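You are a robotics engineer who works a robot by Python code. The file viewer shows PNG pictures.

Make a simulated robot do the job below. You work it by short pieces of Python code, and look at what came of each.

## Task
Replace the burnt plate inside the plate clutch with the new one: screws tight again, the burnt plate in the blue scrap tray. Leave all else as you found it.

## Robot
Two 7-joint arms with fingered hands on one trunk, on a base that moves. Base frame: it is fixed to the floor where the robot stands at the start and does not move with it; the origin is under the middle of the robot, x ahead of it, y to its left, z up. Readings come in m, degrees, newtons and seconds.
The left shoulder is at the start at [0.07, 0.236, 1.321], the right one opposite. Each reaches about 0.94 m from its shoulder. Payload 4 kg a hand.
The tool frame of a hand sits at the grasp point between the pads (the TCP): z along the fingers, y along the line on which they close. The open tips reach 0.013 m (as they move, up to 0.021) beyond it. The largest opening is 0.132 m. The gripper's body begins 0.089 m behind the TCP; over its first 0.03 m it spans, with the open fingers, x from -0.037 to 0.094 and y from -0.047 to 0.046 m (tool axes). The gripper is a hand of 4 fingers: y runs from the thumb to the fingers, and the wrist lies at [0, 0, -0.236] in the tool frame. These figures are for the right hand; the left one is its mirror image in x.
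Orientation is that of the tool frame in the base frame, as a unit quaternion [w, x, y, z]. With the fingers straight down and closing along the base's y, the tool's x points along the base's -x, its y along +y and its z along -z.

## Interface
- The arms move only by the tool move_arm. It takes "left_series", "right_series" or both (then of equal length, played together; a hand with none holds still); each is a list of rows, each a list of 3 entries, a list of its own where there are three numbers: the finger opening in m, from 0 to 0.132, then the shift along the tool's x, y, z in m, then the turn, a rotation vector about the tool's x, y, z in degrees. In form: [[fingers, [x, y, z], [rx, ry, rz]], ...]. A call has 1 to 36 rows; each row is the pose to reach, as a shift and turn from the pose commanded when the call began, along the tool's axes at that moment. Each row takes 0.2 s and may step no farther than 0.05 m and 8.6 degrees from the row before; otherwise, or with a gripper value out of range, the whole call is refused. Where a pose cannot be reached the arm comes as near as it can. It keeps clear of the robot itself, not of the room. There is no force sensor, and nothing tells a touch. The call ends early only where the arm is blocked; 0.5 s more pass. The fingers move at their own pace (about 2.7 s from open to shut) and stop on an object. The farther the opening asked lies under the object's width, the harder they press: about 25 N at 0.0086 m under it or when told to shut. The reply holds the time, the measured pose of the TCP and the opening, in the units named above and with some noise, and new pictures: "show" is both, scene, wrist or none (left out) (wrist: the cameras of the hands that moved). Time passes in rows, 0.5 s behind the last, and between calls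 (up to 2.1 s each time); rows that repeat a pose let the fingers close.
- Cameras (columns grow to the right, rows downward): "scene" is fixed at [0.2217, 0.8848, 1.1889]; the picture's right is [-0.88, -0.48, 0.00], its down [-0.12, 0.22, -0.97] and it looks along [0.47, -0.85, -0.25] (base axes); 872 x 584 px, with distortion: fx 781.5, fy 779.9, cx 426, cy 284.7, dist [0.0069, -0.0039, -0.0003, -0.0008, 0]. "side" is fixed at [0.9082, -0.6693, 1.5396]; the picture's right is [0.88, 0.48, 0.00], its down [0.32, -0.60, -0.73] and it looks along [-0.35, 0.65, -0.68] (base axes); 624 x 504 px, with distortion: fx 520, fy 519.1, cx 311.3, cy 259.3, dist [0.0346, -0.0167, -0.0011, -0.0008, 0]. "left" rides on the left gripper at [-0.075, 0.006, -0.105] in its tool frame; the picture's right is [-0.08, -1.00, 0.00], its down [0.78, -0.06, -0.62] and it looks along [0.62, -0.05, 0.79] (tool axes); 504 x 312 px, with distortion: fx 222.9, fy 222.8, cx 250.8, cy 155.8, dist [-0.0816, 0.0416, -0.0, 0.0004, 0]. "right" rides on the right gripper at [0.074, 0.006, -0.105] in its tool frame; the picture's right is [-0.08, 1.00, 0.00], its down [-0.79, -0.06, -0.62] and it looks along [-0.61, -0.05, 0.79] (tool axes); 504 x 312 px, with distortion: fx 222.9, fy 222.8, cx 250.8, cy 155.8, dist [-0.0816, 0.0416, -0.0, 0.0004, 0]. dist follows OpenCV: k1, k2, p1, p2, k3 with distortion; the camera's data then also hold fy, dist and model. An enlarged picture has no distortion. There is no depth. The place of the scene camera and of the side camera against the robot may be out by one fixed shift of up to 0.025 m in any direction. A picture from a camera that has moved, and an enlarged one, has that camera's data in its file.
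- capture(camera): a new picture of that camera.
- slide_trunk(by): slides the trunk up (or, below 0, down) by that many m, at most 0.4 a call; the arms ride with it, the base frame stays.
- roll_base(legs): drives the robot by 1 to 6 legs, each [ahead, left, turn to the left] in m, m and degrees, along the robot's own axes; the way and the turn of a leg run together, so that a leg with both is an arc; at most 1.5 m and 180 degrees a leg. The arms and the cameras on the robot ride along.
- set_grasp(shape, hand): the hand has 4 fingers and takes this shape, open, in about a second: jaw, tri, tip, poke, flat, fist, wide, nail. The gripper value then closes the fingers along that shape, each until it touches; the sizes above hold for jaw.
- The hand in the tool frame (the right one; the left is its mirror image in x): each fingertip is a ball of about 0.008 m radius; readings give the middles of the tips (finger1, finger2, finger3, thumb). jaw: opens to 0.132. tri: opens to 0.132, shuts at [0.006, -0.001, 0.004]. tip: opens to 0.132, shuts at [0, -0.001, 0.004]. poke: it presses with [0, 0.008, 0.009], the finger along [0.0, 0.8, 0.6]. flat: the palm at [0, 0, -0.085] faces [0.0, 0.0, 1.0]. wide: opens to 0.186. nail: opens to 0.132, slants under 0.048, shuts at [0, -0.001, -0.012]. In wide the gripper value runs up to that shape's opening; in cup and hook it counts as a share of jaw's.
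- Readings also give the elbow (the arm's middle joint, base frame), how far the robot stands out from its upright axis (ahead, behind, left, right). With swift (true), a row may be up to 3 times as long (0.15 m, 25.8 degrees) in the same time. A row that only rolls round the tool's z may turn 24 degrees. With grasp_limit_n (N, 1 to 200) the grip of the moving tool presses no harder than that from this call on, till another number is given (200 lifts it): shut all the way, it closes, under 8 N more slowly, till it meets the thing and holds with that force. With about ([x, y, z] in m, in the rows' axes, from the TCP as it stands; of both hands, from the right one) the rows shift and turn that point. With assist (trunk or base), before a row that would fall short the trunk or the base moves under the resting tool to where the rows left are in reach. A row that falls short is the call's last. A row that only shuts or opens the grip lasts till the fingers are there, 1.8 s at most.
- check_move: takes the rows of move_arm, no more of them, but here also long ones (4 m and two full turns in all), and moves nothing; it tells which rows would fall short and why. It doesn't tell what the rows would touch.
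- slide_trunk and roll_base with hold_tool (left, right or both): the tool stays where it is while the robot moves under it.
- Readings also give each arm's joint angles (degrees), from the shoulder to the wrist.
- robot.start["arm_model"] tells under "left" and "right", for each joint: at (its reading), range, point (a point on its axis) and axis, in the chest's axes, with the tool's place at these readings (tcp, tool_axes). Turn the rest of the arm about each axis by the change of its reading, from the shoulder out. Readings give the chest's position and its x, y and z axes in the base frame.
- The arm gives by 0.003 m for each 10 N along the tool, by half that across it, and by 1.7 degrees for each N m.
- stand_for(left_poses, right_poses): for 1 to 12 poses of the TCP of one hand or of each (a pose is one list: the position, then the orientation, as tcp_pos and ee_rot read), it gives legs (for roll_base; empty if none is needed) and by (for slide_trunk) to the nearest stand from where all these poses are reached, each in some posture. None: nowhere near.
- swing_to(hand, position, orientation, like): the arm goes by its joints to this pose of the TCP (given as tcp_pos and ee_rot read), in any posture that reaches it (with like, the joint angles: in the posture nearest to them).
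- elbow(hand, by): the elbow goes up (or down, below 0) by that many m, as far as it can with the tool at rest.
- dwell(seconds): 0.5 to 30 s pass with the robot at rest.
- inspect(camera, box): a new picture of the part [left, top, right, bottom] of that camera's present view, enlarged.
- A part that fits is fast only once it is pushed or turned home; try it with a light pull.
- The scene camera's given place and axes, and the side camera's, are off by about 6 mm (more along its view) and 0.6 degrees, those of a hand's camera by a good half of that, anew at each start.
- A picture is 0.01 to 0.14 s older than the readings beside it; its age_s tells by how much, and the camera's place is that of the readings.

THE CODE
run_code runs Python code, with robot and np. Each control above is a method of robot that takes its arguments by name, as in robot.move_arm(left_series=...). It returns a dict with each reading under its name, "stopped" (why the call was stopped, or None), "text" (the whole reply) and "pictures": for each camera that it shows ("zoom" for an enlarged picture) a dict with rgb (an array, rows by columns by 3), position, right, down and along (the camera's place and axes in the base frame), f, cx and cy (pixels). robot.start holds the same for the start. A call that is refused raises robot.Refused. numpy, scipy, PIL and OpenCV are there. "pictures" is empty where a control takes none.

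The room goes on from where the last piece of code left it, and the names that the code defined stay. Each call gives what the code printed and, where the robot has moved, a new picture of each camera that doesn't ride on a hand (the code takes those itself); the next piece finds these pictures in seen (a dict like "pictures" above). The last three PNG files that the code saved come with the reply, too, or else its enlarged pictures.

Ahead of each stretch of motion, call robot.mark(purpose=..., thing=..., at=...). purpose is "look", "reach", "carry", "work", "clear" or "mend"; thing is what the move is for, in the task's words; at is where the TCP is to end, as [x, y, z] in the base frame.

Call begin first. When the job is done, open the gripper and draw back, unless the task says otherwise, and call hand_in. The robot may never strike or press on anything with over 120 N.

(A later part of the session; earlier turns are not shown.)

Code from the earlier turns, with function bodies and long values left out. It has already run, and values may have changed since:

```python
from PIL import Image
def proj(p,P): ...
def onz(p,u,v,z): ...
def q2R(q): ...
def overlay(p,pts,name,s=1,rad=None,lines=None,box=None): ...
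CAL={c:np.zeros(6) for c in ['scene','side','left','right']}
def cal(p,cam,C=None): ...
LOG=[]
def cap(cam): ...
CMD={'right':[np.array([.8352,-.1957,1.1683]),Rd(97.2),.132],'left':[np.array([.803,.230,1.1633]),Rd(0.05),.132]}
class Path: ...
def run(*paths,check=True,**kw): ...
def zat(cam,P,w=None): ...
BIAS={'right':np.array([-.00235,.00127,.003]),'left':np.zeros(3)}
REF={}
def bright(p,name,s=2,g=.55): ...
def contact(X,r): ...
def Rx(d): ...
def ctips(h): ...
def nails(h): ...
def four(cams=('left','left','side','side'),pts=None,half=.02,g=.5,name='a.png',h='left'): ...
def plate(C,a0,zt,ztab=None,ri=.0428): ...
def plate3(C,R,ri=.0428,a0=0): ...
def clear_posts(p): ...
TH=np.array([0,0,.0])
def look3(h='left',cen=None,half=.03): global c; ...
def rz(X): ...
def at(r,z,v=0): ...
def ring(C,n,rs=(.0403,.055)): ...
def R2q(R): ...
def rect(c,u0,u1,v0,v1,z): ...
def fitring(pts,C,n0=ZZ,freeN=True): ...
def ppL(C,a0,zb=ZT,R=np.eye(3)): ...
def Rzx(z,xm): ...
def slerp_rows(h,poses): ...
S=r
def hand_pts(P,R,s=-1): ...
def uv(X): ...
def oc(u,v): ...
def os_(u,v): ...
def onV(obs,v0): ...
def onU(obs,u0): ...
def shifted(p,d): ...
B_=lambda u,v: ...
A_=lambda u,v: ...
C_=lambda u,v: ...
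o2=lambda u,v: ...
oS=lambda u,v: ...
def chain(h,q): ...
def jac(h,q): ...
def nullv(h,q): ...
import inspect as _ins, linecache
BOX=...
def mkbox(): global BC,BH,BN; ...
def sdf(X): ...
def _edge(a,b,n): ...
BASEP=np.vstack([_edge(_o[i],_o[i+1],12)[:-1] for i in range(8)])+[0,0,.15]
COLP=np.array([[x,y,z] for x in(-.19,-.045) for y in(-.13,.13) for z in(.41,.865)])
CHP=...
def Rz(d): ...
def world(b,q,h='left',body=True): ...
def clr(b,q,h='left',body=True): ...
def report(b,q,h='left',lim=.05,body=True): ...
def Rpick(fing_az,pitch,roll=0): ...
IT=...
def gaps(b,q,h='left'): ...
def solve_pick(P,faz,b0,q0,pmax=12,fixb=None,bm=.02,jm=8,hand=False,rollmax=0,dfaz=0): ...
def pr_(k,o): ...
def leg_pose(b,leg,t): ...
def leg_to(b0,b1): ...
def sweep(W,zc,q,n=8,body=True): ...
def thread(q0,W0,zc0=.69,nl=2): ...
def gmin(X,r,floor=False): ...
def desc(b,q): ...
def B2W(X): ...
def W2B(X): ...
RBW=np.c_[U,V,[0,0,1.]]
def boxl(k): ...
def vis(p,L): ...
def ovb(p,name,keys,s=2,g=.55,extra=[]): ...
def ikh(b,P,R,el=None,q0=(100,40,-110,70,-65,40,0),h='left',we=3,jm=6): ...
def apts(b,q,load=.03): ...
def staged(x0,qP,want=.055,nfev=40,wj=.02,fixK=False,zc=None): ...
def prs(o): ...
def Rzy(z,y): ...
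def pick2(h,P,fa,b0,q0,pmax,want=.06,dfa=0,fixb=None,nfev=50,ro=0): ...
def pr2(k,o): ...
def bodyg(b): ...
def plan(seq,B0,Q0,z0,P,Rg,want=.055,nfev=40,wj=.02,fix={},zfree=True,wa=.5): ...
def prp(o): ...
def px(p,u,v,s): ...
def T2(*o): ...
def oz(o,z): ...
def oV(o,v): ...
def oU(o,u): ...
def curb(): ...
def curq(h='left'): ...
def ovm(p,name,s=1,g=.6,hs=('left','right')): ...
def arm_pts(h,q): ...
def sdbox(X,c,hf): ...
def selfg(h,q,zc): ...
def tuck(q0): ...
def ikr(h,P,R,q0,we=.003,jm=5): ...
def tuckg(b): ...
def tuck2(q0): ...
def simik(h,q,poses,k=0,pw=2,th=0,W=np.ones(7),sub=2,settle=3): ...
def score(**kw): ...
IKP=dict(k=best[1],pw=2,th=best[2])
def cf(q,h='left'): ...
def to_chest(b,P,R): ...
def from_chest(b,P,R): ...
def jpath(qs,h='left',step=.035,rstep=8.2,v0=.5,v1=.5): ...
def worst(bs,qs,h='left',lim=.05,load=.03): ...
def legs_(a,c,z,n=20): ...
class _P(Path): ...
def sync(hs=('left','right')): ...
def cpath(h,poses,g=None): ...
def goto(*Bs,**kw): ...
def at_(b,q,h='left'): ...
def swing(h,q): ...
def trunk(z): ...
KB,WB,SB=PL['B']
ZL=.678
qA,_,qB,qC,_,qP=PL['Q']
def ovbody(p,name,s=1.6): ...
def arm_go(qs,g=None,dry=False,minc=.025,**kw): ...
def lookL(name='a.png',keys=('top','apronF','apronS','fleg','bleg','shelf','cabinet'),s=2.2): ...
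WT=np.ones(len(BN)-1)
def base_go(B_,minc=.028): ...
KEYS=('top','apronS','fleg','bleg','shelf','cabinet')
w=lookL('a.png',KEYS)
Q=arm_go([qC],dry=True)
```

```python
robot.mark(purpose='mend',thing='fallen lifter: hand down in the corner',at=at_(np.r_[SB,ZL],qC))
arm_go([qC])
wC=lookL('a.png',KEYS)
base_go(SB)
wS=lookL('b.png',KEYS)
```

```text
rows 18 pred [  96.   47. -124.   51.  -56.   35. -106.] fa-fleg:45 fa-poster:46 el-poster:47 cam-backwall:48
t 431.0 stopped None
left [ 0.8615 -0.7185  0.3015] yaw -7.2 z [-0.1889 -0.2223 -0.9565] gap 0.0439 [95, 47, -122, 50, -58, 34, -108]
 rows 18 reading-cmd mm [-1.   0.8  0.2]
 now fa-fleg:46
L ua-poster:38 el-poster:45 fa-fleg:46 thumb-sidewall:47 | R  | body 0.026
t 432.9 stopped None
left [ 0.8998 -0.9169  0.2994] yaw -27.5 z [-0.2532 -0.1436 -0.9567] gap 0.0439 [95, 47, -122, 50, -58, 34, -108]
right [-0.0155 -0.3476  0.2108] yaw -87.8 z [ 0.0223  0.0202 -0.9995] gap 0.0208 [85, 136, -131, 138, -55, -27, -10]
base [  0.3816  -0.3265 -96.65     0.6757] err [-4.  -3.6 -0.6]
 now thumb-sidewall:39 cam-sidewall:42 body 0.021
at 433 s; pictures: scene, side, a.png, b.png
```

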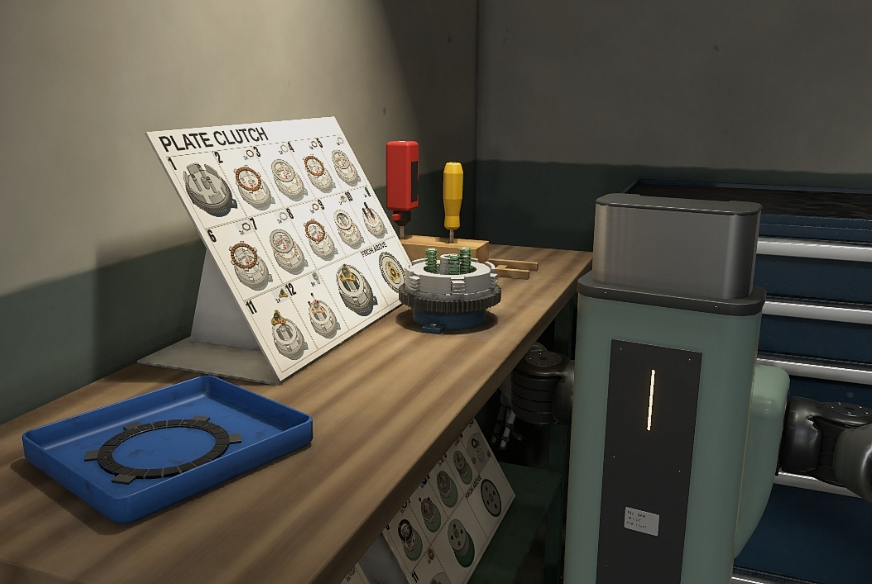

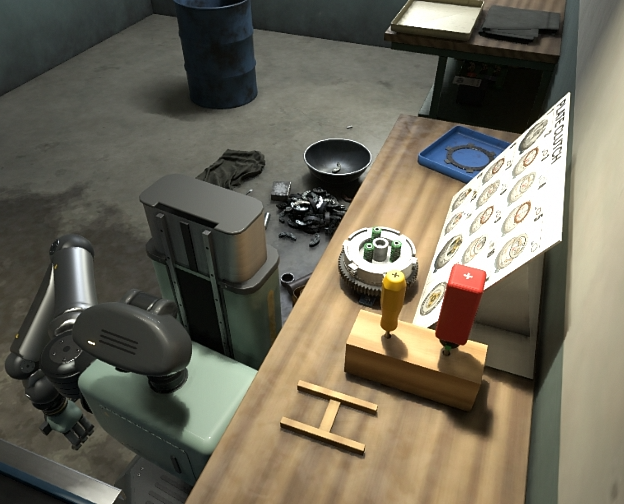

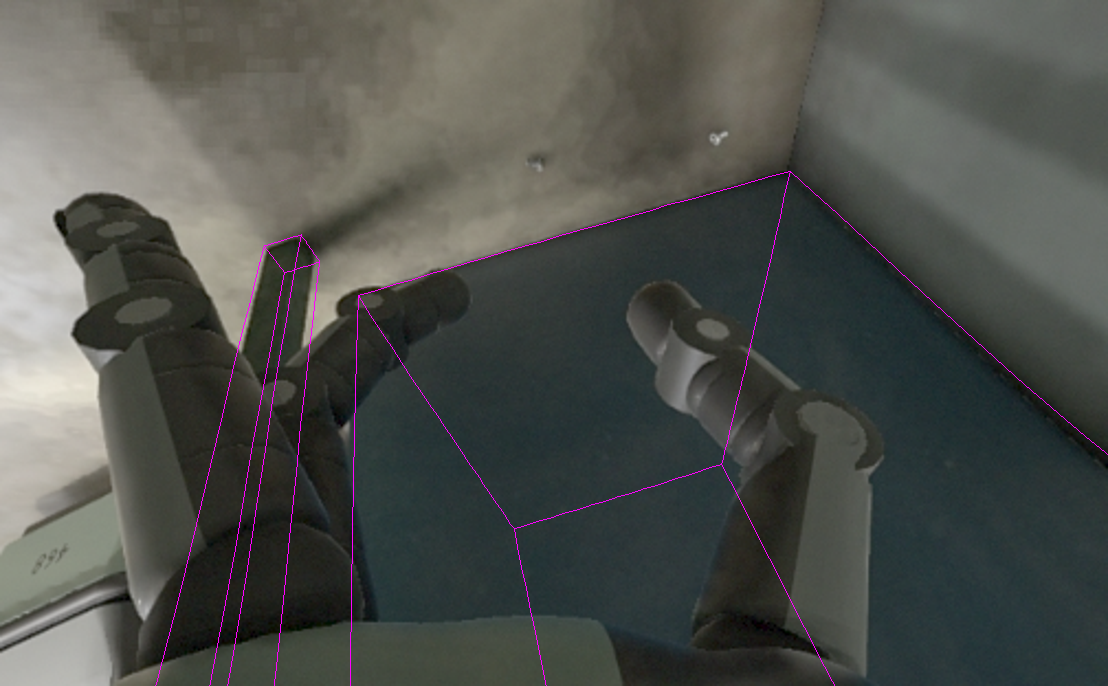

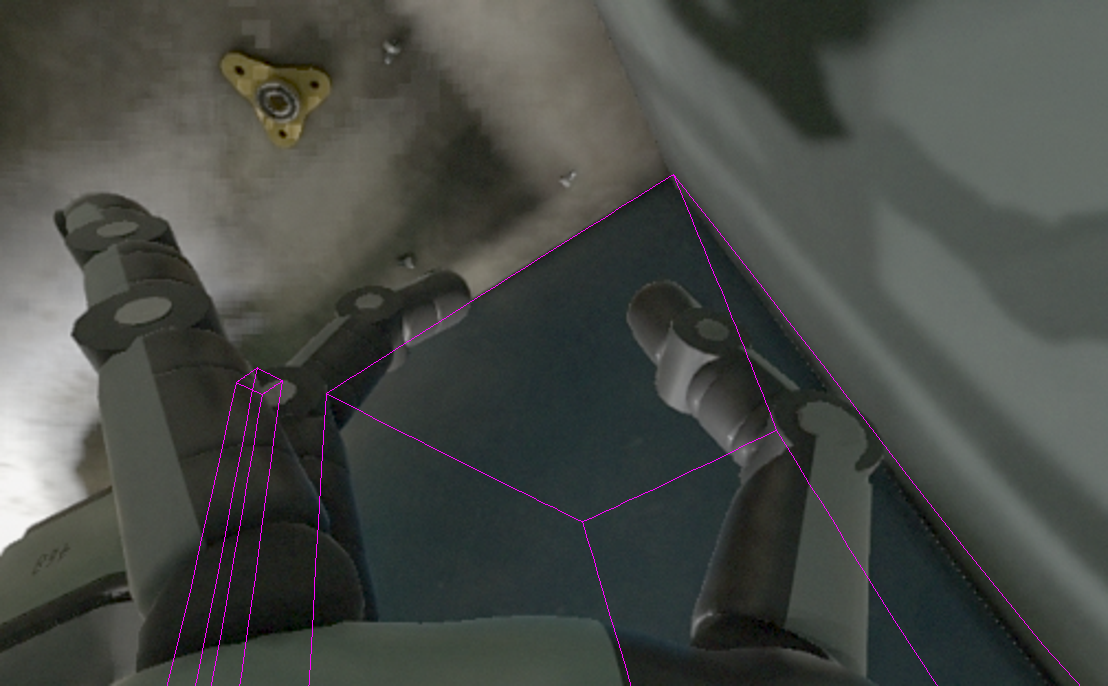

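```python
def zw(P,w=60): return zat('left',B2W(P)[0],w)
ZS={k:zw(IT[k]*[1,1,0],w) for k,w in(('L',100),('s1',40),('s2',40),('s3',40))}
bright(ZS['L'],'a.png',2.4,.55)
im=Image.new('RGB',(1512,624))
for i,k in enumerate(('s1','s2','s3')):
    x=((ZS[k]['rgb']/255.)**.55*255).astype(np.uint8)[:312,126:378];im.paste(Image.fromarray(x).resize((504,624),Image.BICUBIC),(504*i,0))
im.save('b.png');print({k:(v['f'],v['rgb'].shape) for k,v in ZS.items()})
```

```text
{'L': (1046.4, (313, 504, 3)), 's1': (2775.7, (313, 504, 3)), 's2': (2712.0, (313, 504, 3)), 's3': (2545.5, (313, 504, 3))}
at 433 s; pictures: a.png, b.png
```

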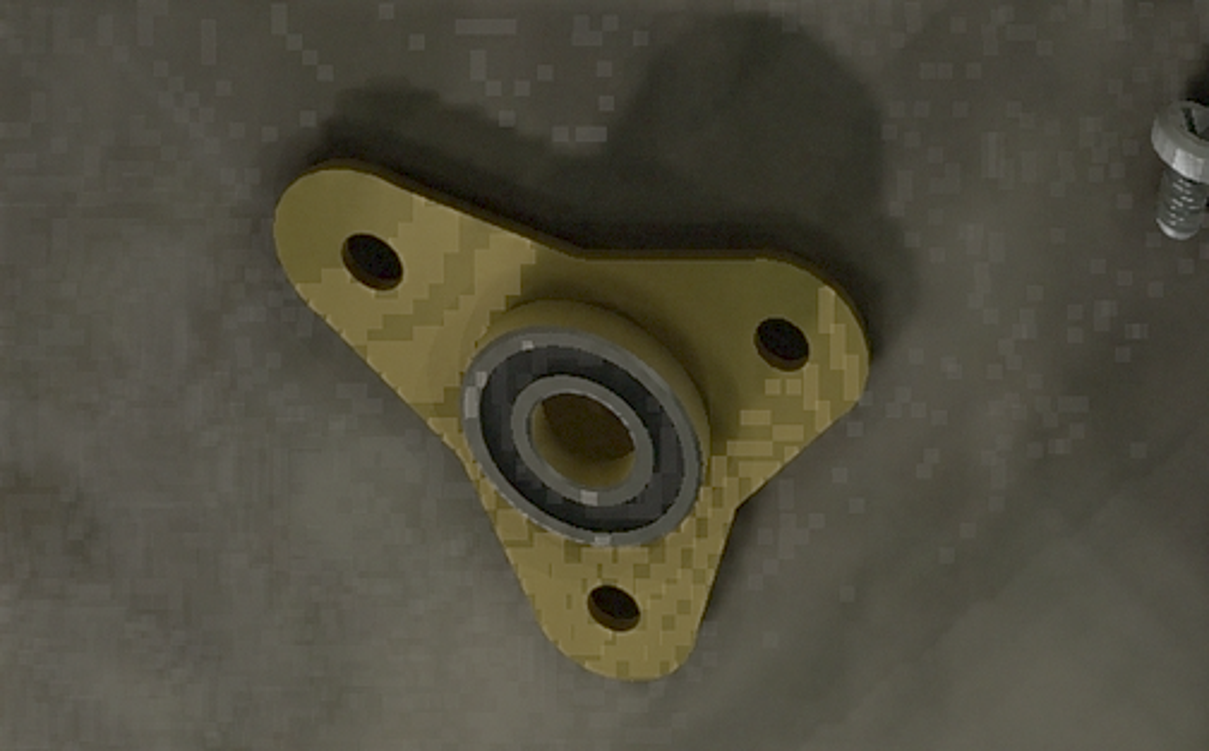

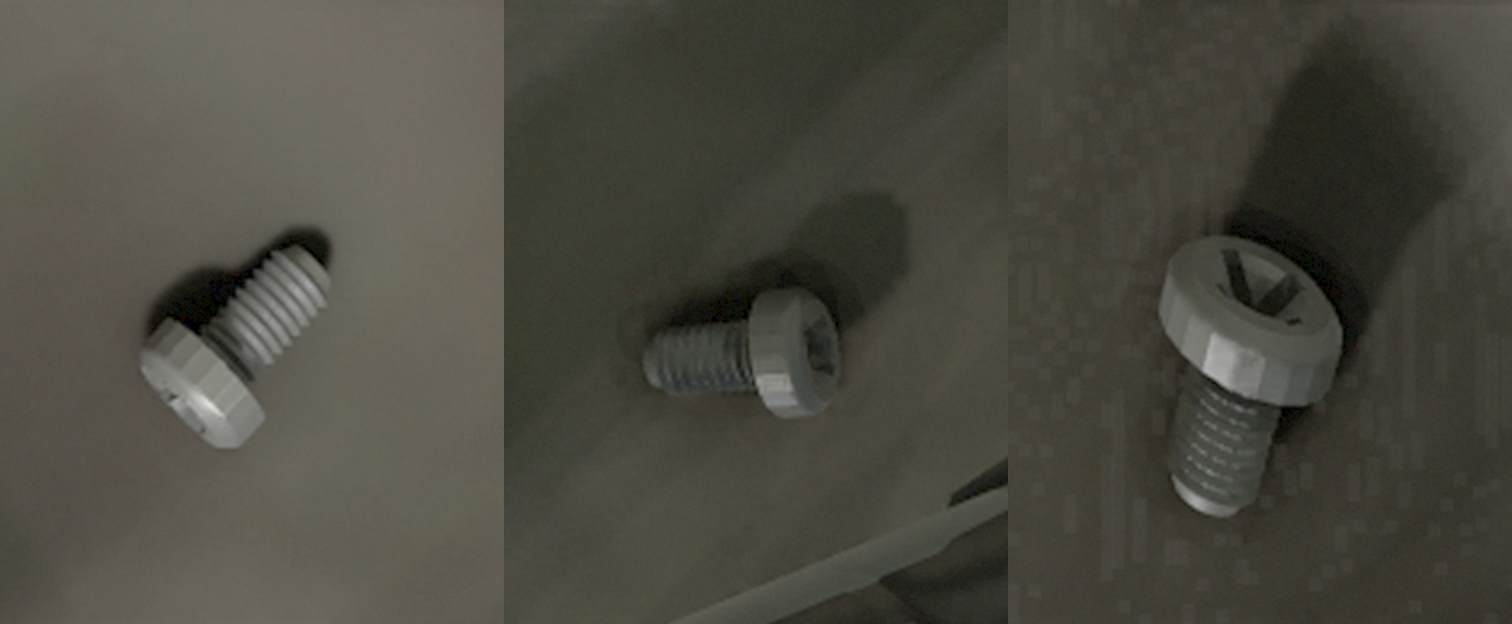

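```python
def lifter_fit(p,holes,s,z=None):
    "floor height from the known hole spacing"
    def f(zz):
        H=np.array([W2B(onz(*px(p,u,v,s),zz)) for u,v in holes]);return H,np.mean([np.linalg.norm(H[i]-H[i-1]) for i in range(3)])
    zz=.004
    if z is None:
        for i in range(5): H,d=f(zz);zz=p['position'][2]-(p['position'][2]-zz)*(.027*3**.5/d)
    else: zz=z
    H,d=f(zz);c=H.mean(0);a=np.degrees(np.arctan2(H[:,1]-c[1],H[:,0]-c[0]))
    return c,a,np.linalg.norm(H-c,axis=1)
for z in(None,.004): c,a,rr=lifter_fit(ZS['L'],[(372,262),(782,344),(614,608)],2.4,z);print(c.round(4),a.round(1),rr.round(4),oz(px(ZS['L'],582,439,2.4),c[2]+.01))
LC=c.copy()
SCR={}
for k,(hd,tp) in dict(s1=((178,405),(312,262)),s2=((314,347),(146,363)),s3=((252,285),(200,492))).items():
    H=oz(px(ZS[k],hd[0]+252,hd[1],2),.0061);Tp=oz(px(ZS[k],tp[0]+252,tp[1],2),.0026);d=H-Tp;SCR[k]=dict(H=H,T=Tp,az=np.degrees(np.arctan2(d[1],d[0])));print(k,H,Tp,'len %.4f head az %.0f'%(np.linalg.norm(d),SCR[k]['az']))
print(S['left_fingertips'],TH)
```

```text
[ 0.803  -0.8911 -0.0012] [  13.3 -106.8  133.5] [0.0271 0.027  0.027 ] [ 0.8033 -0.8911  0.0088]
[ 0.8039 -0.8932  0.004 ] [  13.3 -106.8  133.5] [0.0267 0.0266 0.0266] [ 0.8042 -0.8933  0.014 ]
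s1 [ 0.6155 -1.0243  0.0061] [ 0.6173 -1.0388  0.0026] len 0.0150 head az 97
s2 [ 0.6364 -0.8671  0.0061] [ 0.642  -0.8539  0.0026] len 0.0148 head az -113
s3 [ 0.7856 -0.9813  0.0061] [ 0.7779 -0.9696  0.0026] len 0.0144 head az -57
[[-0.023, 0.1002, -0.0099], [0.001, 0.0304, 0.0046], [0.0229, 0.1019, -0.0121], [-0.0006, -0.0321, 0.0042]] [0. 0. 0.]
at 433 s; pictures: none, as the robot has not moved
```

```python
def Wp(P,R): return B2W(P)[0],RBW@R
def cur_T(): return W2B(CMD['left'][0]),RBW.T@CMD['left'][1]
def simw(path,show_=True):
    "simulate a world-frame Path of the left arm"
    q=curq();T0,R0=cf(q);P0,Rc,_=CMD['left'];M=R0@Rc.T
    Q=simik('left',q,[(T0+M@(e[0]-P0),M@e[1]) for e in path.p],**IKP);b=curb()
    if show_: print('rows',len(Q),'pred',Q[-1].round(),worst([b]*999,Q,load=0))
    return Q
def ikw(P,R,q0): return ikh(curb(),P,R,q0=np.array(q0,float),jm=4)[0]
RG=Rpick(13.3,0);HOV=np.array([.8035,-.892,.0165+.03])
PW,RW_=Wp(HOV,RG)
pa=Path('left').curve([B2W([.79,-.975,.17])[0],PW+[0,0,.05]],PW,RW_,g=.036,step=.035,rot=(0,.85),v0=.5,v1=.3)
Q=simw(pa)
robot.mark(purpose='mend',thing='fallen lifter: reach its bearing',at=(PW-[0,0,.03]).tolist())
run(pa);print(worst([curb()],[curq()],load=0),S['left_fingertips'])
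c1=cap('left');c2=cap('left');print(c1['position'],c2['position'],np.array(S['left_tcp_pos'])+q2R(S['left_ee_rot'])@[-.075,.006,-.105])
zL=zw([.8035,-.892,.012],200);bright(zL,'a.png',2.6,.6);bright(c1,'b.png',2,.6)
```

```text
rows 11 pred [  70.   44. -126.   55.  -39.   13. -138.] cam-sidewall:41 ua-poster:43 thumb-sidewall:47 fing-backwall:47 ua-fleg:48
t 435.6 stopped None
left [ 0.9075 -0.7843  0.0472] yaw -69.2 z [-0.0005  0.0028 -1.    ] gap 0.0349 [70, 44, -127, 56, -39, 13, -137]
 rows 11 reading-cmd mm [-0.8  0.8  0.7]
ua-poster:43 fing-backwall:48 ua-fleg:48 [[-0.0233, 0.103, -0.0126], [-0.0002, 0.0257, 0.0051], [0.0228, 0.1031, -0.0129], [-0.0002, -0.0273, 0.004]]
[ 0.9394 -0.8495  0.151 ] [ 0.9394 -0.8495  0.151 ] [ 0.9398 -0.8526  0.152 ]
at 436 s; pictures: scene, side, a.png, b.png
```

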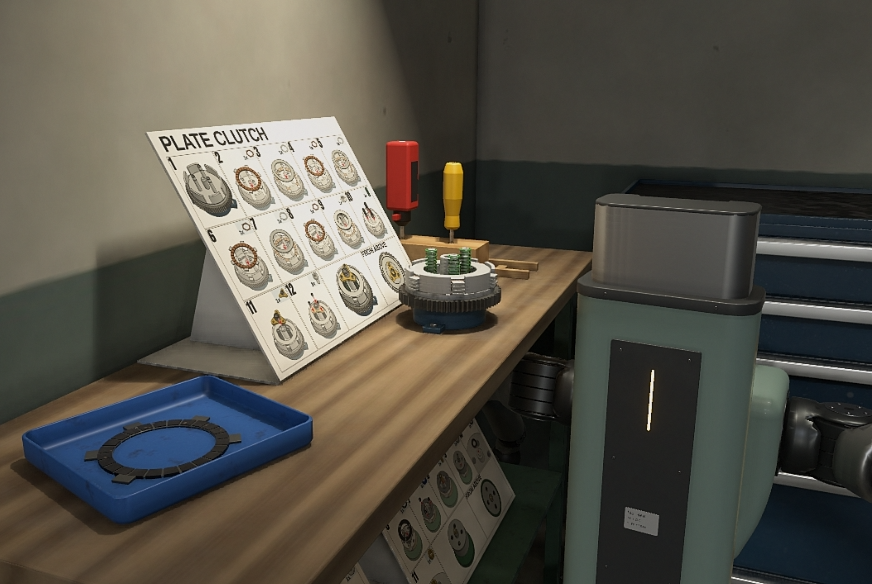

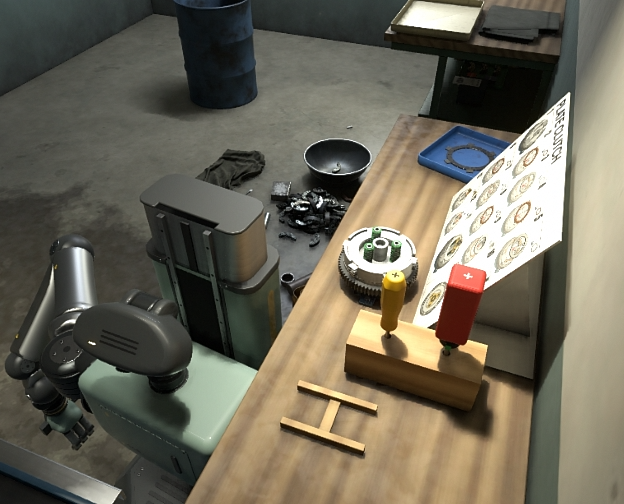

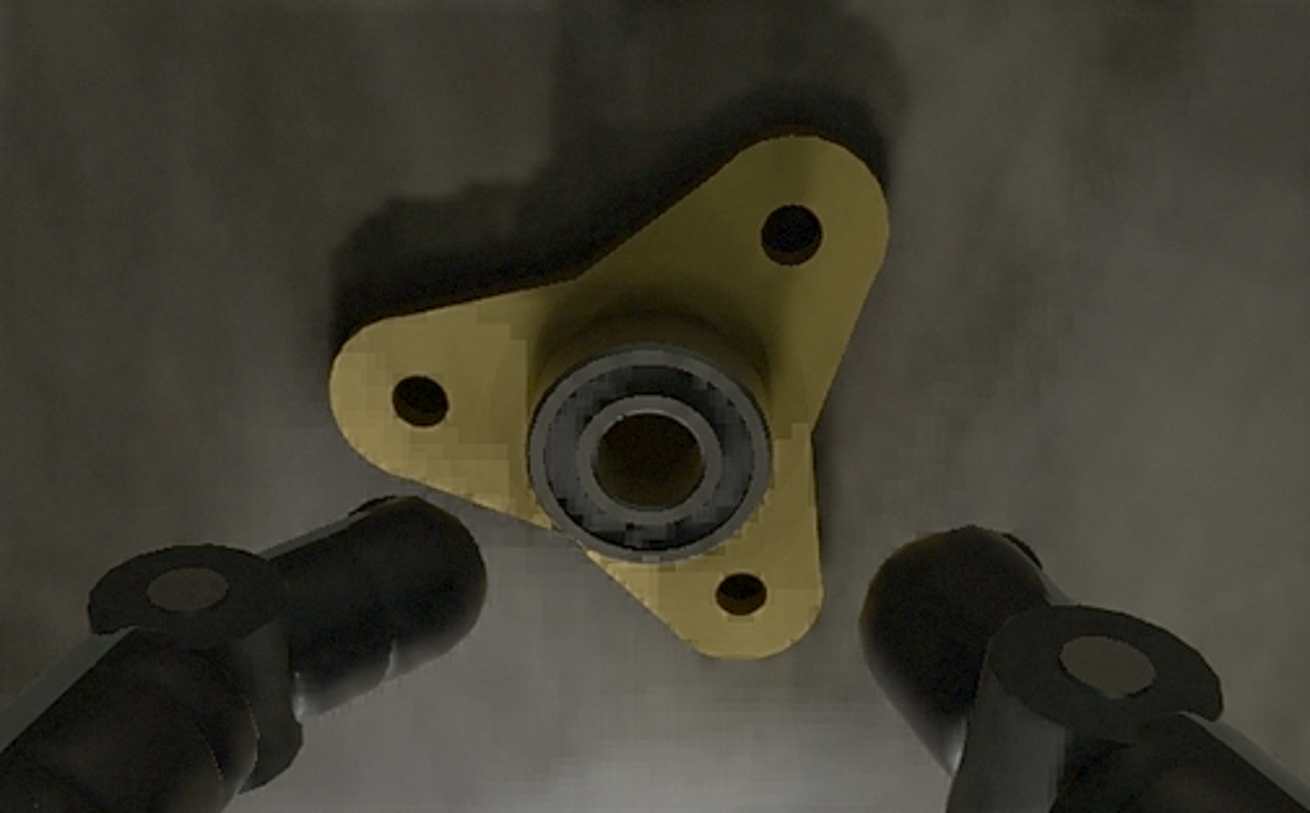

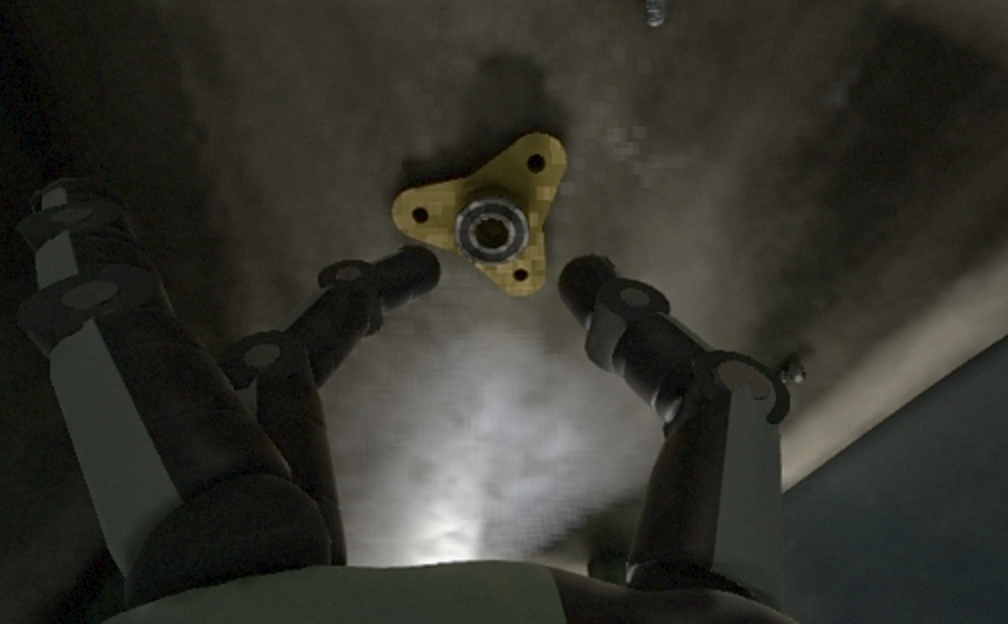

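```python
for k in('pgrip','pnow','pup48','pfree','prel'): print(k,REF[k]['cmd'].round(4),REF[k]['R'][:,1].round(2))
bright(REF['pgrip']['a'],'a.png',1.5,.6);bright(REF['pfree']['a'],'b.png',1.5,.6);bright(REF['pfree']['b'],'c.png',1.9,.6)
```

```text
pgrip [ 0.6845 -0.0315  0.9655] [-0.78 -0.62  0.  ]
pnow [ 0.6845 -0.0315  0.9805] [-0.78 -0.62  0.  ]
pup48 [ 0.6845 -0.0315  1.0135] [-0.78 -0.62  0.  ]
pfree [0.6442 0.1269 0.9876] [-0.78 -0.62  0.  ]
prel [0.6442 0.1269 0.9126] [-0.78 -0.62  0.  ]
at 436 s; pictures: a.png, b.png, c.png
```

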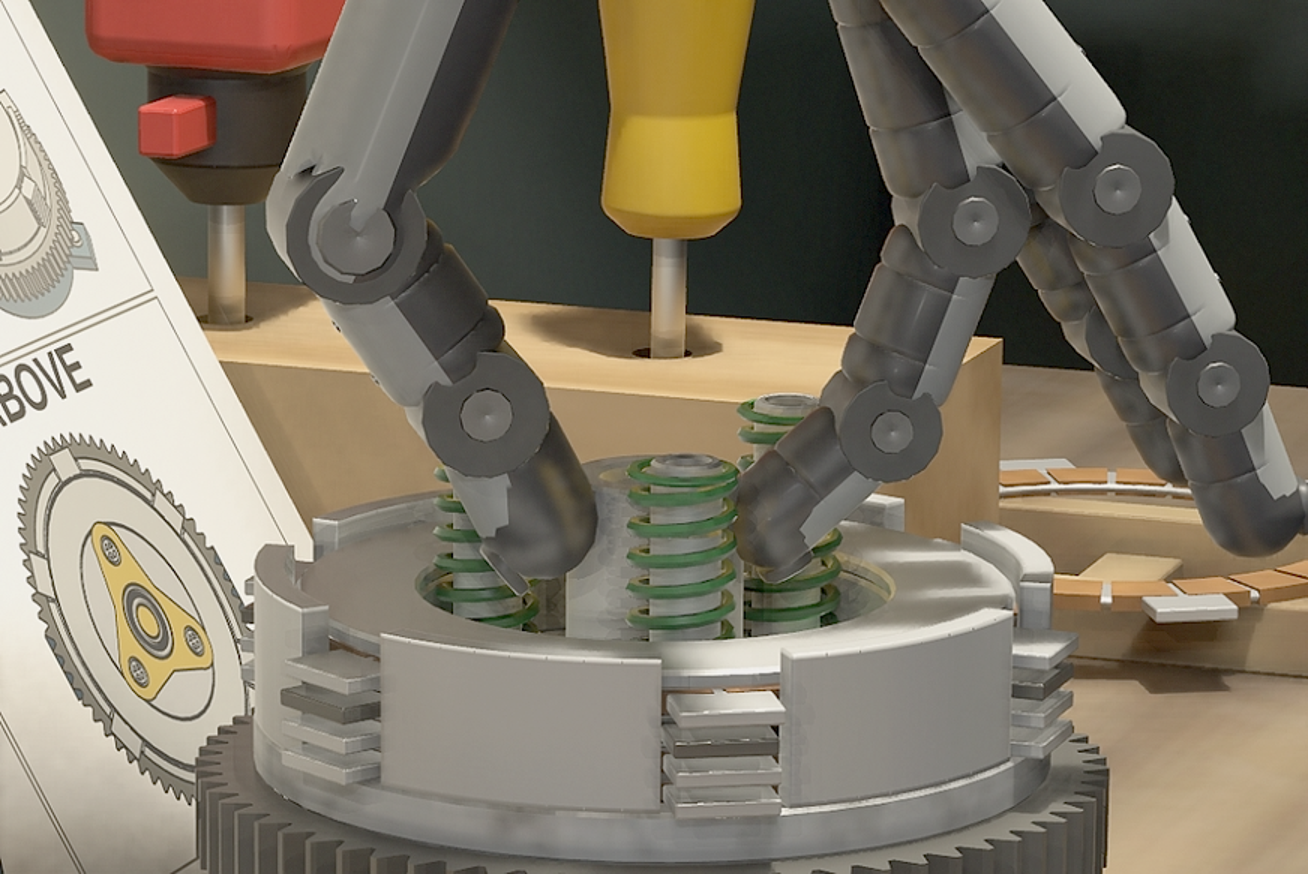

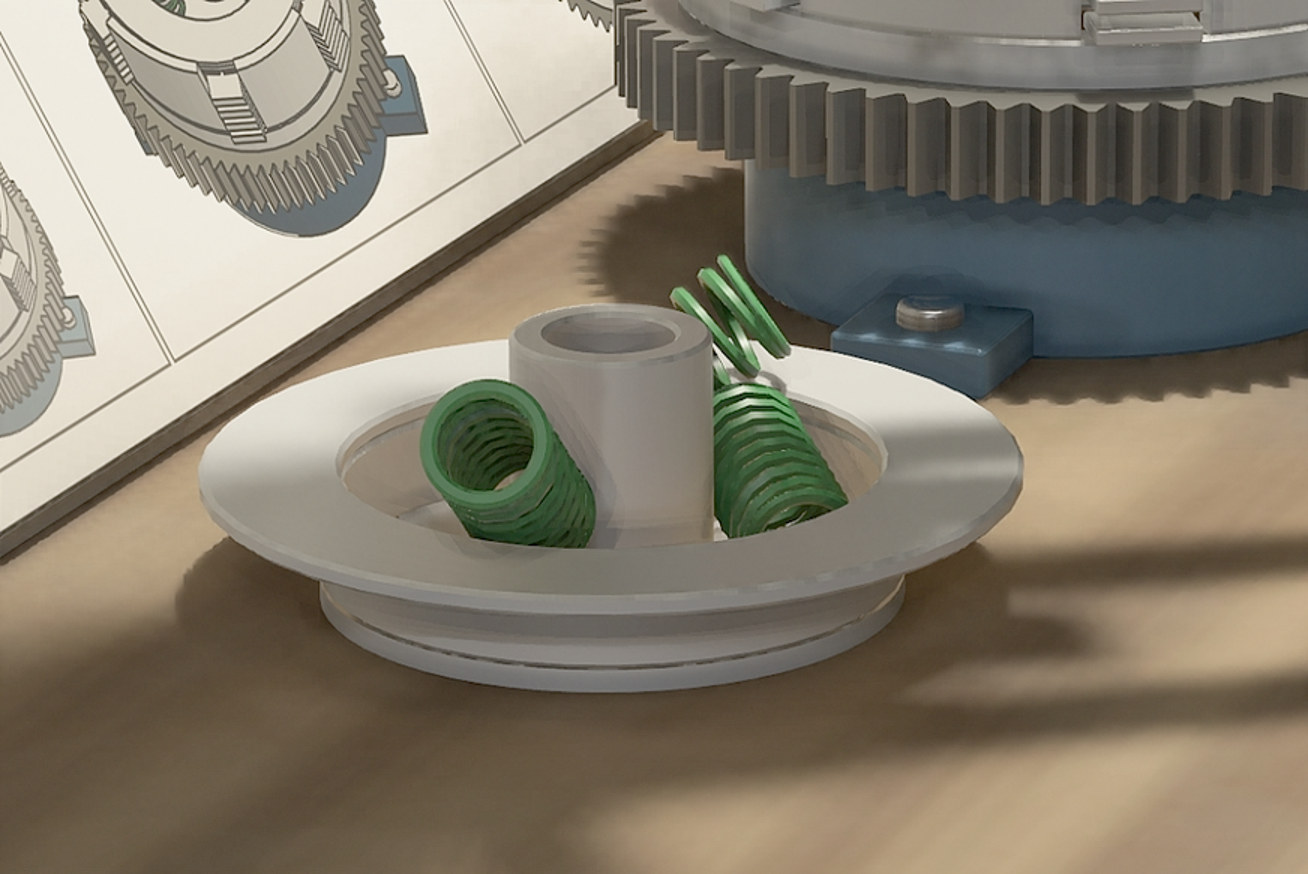

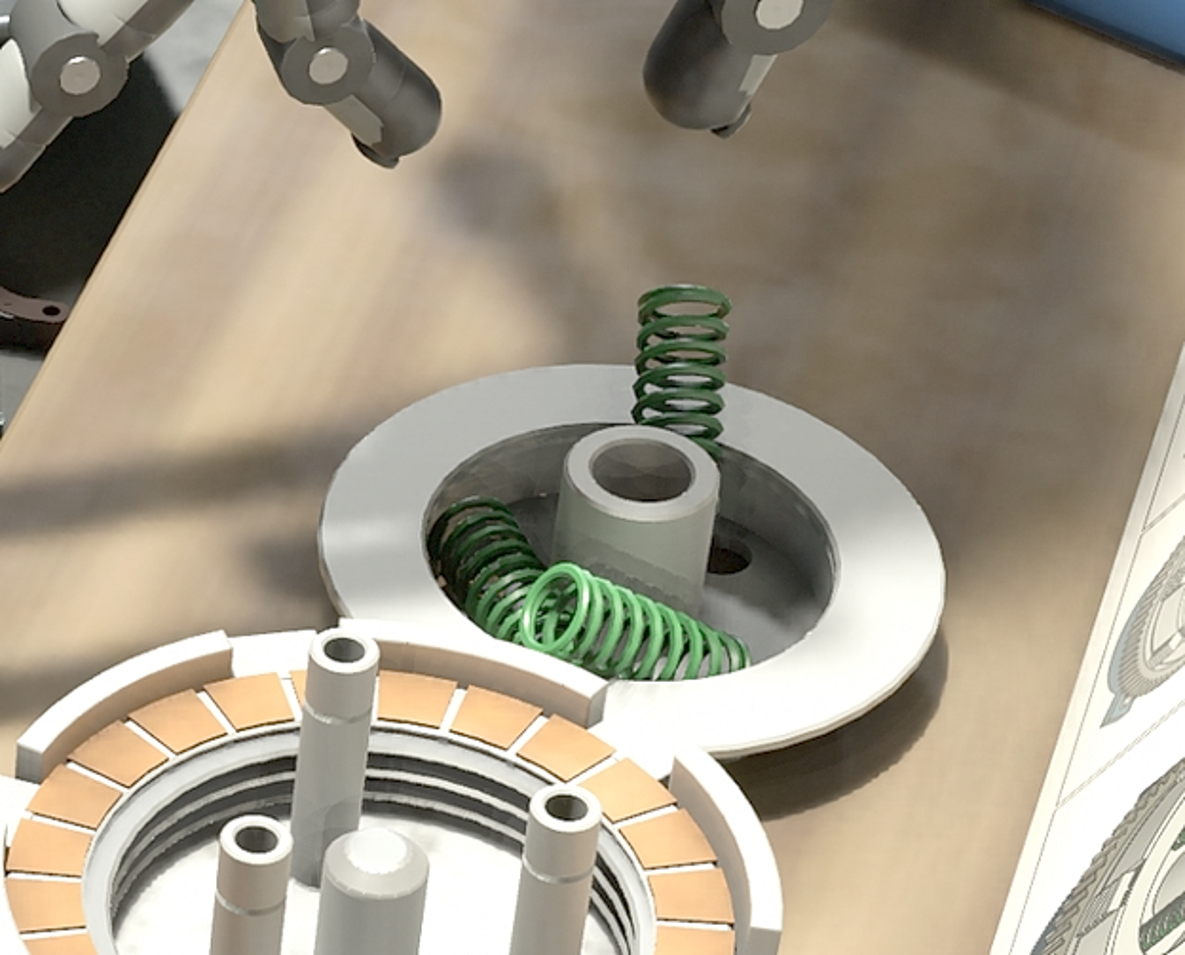

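```python
ks=['pgrip','pup15','pnow','pup48','pdown']
im=Image.new('RGB',(1500,1100))
for i,k in enumerate(ks):
    p=REF[k]['a'];P=REF[k]['cmd']+BIAS['left'];u,v=proj(p,P)[0];s=p['f']/((P-p['position'])@p['along'])/1000
    c=Image.fromarray(((p['rgb']/255.)**.6*255).astype(np.uint8)).transform((500,550),Image.EXTENT,(u-30*s,v-26*s,u+30*s,v+40*s),Image.BICUBIC);im.paste(c,(500*(i%3),550*(i//3)))
im.save('a.png')
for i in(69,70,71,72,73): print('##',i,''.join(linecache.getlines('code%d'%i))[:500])
print([(r['time_s'],round(r['left_tcp_pos'][2],3),r['left_finger_gap']) for r in LOG if 96<r['time_s']<119])
```

```text
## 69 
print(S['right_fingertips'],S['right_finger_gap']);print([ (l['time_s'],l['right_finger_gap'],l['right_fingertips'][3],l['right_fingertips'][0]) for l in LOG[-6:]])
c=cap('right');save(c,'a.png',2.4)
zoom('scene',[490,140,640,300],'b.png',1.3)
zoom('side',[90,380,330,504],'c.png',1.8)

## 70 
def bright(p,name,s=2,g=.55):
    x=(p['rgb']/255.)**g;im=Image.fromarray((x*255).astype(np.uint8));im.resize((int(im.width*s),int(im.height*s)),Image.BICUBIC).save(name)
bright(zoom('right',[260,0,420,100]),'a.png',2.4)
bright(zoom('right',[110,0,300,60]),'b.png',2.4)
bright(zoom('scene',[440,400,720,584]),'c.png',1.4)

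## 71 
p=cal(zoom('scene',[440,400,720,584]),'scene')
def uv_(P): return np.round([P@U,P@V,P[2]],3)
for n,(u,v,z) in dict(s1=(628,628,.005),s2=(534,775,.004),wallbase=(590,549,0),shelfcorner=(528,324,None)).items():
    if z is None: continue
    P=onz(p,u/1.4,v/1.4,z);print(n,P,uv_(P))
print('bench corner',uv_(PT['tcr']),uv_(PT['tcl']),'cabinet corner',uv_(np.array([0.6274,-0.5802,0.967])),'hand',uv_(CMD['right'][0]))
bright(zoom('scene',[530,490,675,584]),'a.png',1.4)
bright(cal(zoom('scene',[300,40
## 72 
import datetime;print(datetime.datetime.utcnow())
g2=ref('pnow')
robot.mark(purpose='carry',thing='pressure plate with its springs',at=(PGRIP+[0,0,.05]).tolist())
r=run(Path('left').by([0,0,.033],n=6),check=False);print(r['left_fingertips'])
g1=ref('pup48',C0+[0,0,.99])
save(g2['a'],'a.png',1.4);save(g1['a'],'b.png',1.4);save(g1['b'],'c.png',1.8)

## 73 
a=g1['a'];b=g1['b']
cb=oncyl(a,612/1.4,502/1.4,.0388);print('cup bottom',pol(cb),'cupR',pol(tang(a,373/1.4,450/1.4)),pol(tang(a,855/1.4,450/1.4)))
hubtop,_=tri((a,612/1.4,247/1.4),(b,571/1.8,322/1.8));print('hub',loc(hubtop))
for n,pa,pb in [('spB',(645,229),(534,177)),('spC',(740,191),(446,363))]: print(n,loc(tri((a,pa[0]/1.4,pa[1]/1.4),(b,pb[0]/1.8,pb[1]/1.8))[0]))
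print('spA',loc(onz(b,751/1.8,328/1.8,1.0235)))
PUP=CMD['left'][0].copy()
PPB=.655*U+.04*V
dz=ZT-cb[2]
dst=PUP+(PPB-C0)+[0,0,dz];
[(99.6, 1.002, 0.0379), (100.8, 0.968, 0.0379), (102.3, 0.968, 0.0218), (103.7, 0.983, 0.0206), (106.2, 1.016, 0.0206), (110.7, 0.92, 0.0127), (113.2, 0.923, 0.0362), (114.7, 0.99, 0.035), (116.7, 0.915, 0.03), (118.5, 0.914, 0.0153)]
at 436 s; pictures: a.png
```

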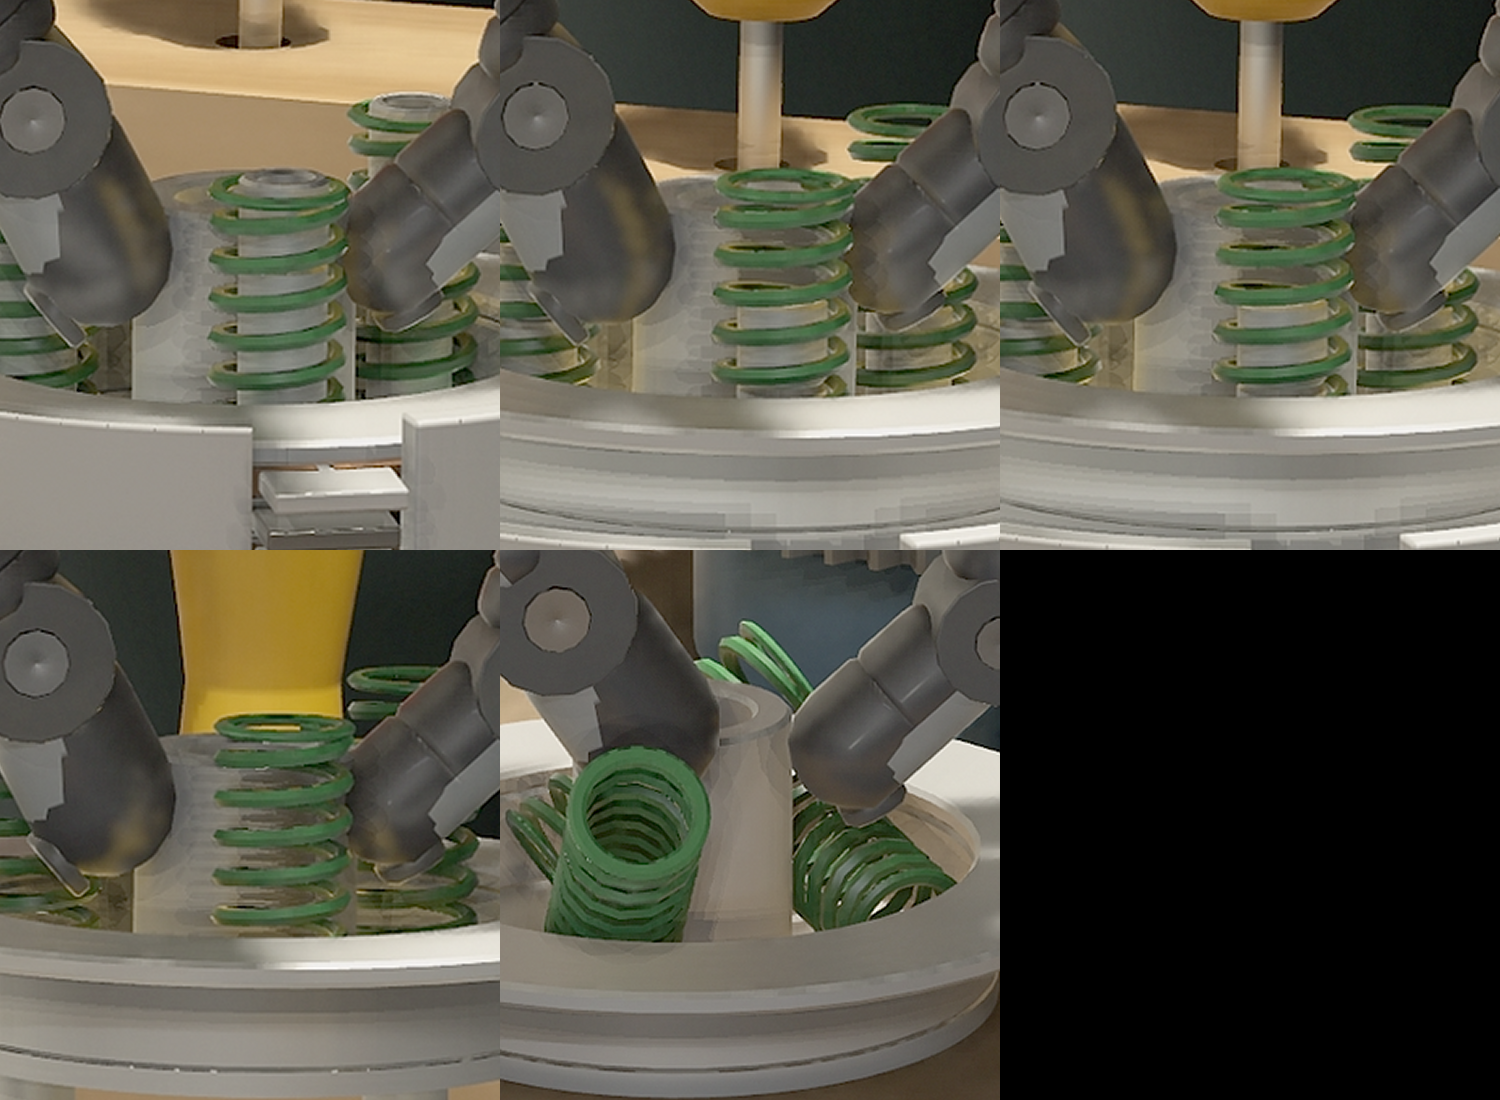

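```python
print([(r['time_s'],round(r['left_tcp_pos'][2],3),r['left_finger_gap'],r['left_fingertips'][1],r['left_fingertips'][3]) for r in LOG if 300<r['time_s']<333 and r['left_shape']=='tip'])
def toolpose(p=None):
    "tool pose that goes with the left camera's present data"
    c=cap('left') if p is None else p
    A=np.c_[c['right'],c['down'],c['along']];return np.array(c['position']),A
print(CAL['left'])
c,a,rr=lifter_fit(zL,[(420,400),(791,234),(741,593)],2.6);print(c.round(4),a.round(1),rr.round(4))
c4,a,rr=lifter_fit(zL,[(420,400),(791,234),(741,593)],2.6,.004);print(c4.round(4),a.round(1),rr.round(4))
for cc in(c,c4):
    for hh in(.009,.0097,.0105): print(hh,oz(px(zL,650,452,2.6),cc[2]+hh),np.linalg.norm(oz(px(zL,528,445,2.6),cc[2]+hh)-oz(px(zL,773,460,2.6),cc[2]+hh)).round(4))
Pt=np.array(S['left_tcp_pos']);Rt=q2R(S['left_ee_rot']);ft=np.array(S['left_fingertips'])
print('tcp',W2B(Pt).round(4));overlay(dict(zL,rgb=((zL['rgb']/255.)**.5*255).astype(np.uint8)),[Pt+Rt@ft[1],Pt+Rt@ft[3]],'a.png',2.6,rad=.008)
```

```text
[(306.0, 0.913, 0.0386, [-0.0003, 0.0264, 0.0046], [0.0002, -0.0297, 0.0029]), (308.1, 0.913, 0.0238, [0.0009, 0.0177, 0.0036], [-0.0002, -0.02, 0.0038]), (312.2, 1.011, 0.0237, [0.0009, 0.0177, 0.0036], [-0.0002, -0.02, 0.0038]), (313.9, 0.998, 0.0238, [0.0009, 0.0177, 0.0036], [-0.0002, -0.02, 0.0038]), (315.8, 0.969, 0.0245, [-0.0004, 0.0166, 0.0027], [0.0001, -0.0205, 0.003]), (317.9, 1.0, 0.0309, [0.0002, 0.0221, 0.0047], [0.0, -0.0247, 0.003]), (321.1, 0.973, 0.0238, [0.0007, 0.0172, 0.0042], [0.0003, -0.02, 0.0036]), (322.4, 0.978, 0.0235, [0.0003, 0.0174, 0.0038], [0.0003, -0.02, 0.0036]), (323.9, 0.973, 0.0231, [0.0003, 0.0174, 0.0038], [0.0003, -0.02, 0.0036]), (325.3, 0.967, 0.0231, [-0.0004, 0.0193, 0.005], [-0.0003, -0.019, 0.0029]),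 (326.5, 0.973, 0.0238, [-0.0004, 0.0193, 0.005], [-0.0003, -0.019, 0.0029]), (328.3, 0.968, 0.0242, [0.0, 0.0177, 0.0034], [-0.0005, -0.0186, 0.0018]), (329.3, 0.972, 0.0239, [-0.0001, 0.0168, 0.0041], [0.0006, -0.0193, 0.0028]), (330.4, 0.968, 0.0239, [-0.0001, 0.0168, 0.0041], [0.0006, -0.0193, 0.0028]), (331.5, 0.964, 0.0239, [-0.0001, 0.0168, 0.0041], [0.0006, -0.0193, 0.0028])]
[-0.0019  0.007  -0.0003  0.0021  0.0022 -0.001 ]
[ 0.8023 -0.8858  0.0003] [  12.8 -107.   133.1] [0.027  0.0269 0.0271]
[ 0.8028 -0.8876  0.004 ] [  12.8 -107.   133.1] [0.0264 0.0263 0.0264]
0.009 [ 0.8024 -0.8863  0.0093] 0.0277
0.0097 [ 0.8025 -0.8866  0.01  ] 0.0276
0.0105 [ 0.8026 -0.887   0.0108] 0.0274
0.009 [ 0.803  -0.8882  0.013 ] 0.0269
0.0097 [ 0.8031 -0.8885  0.0137] 0.0269
0.0105 [ 0.8032 -0.8889  0.0145] 0.0267
tcp [ 0.8028 -0.8912  0.0472]
at 436 s; pictures: a.png
```

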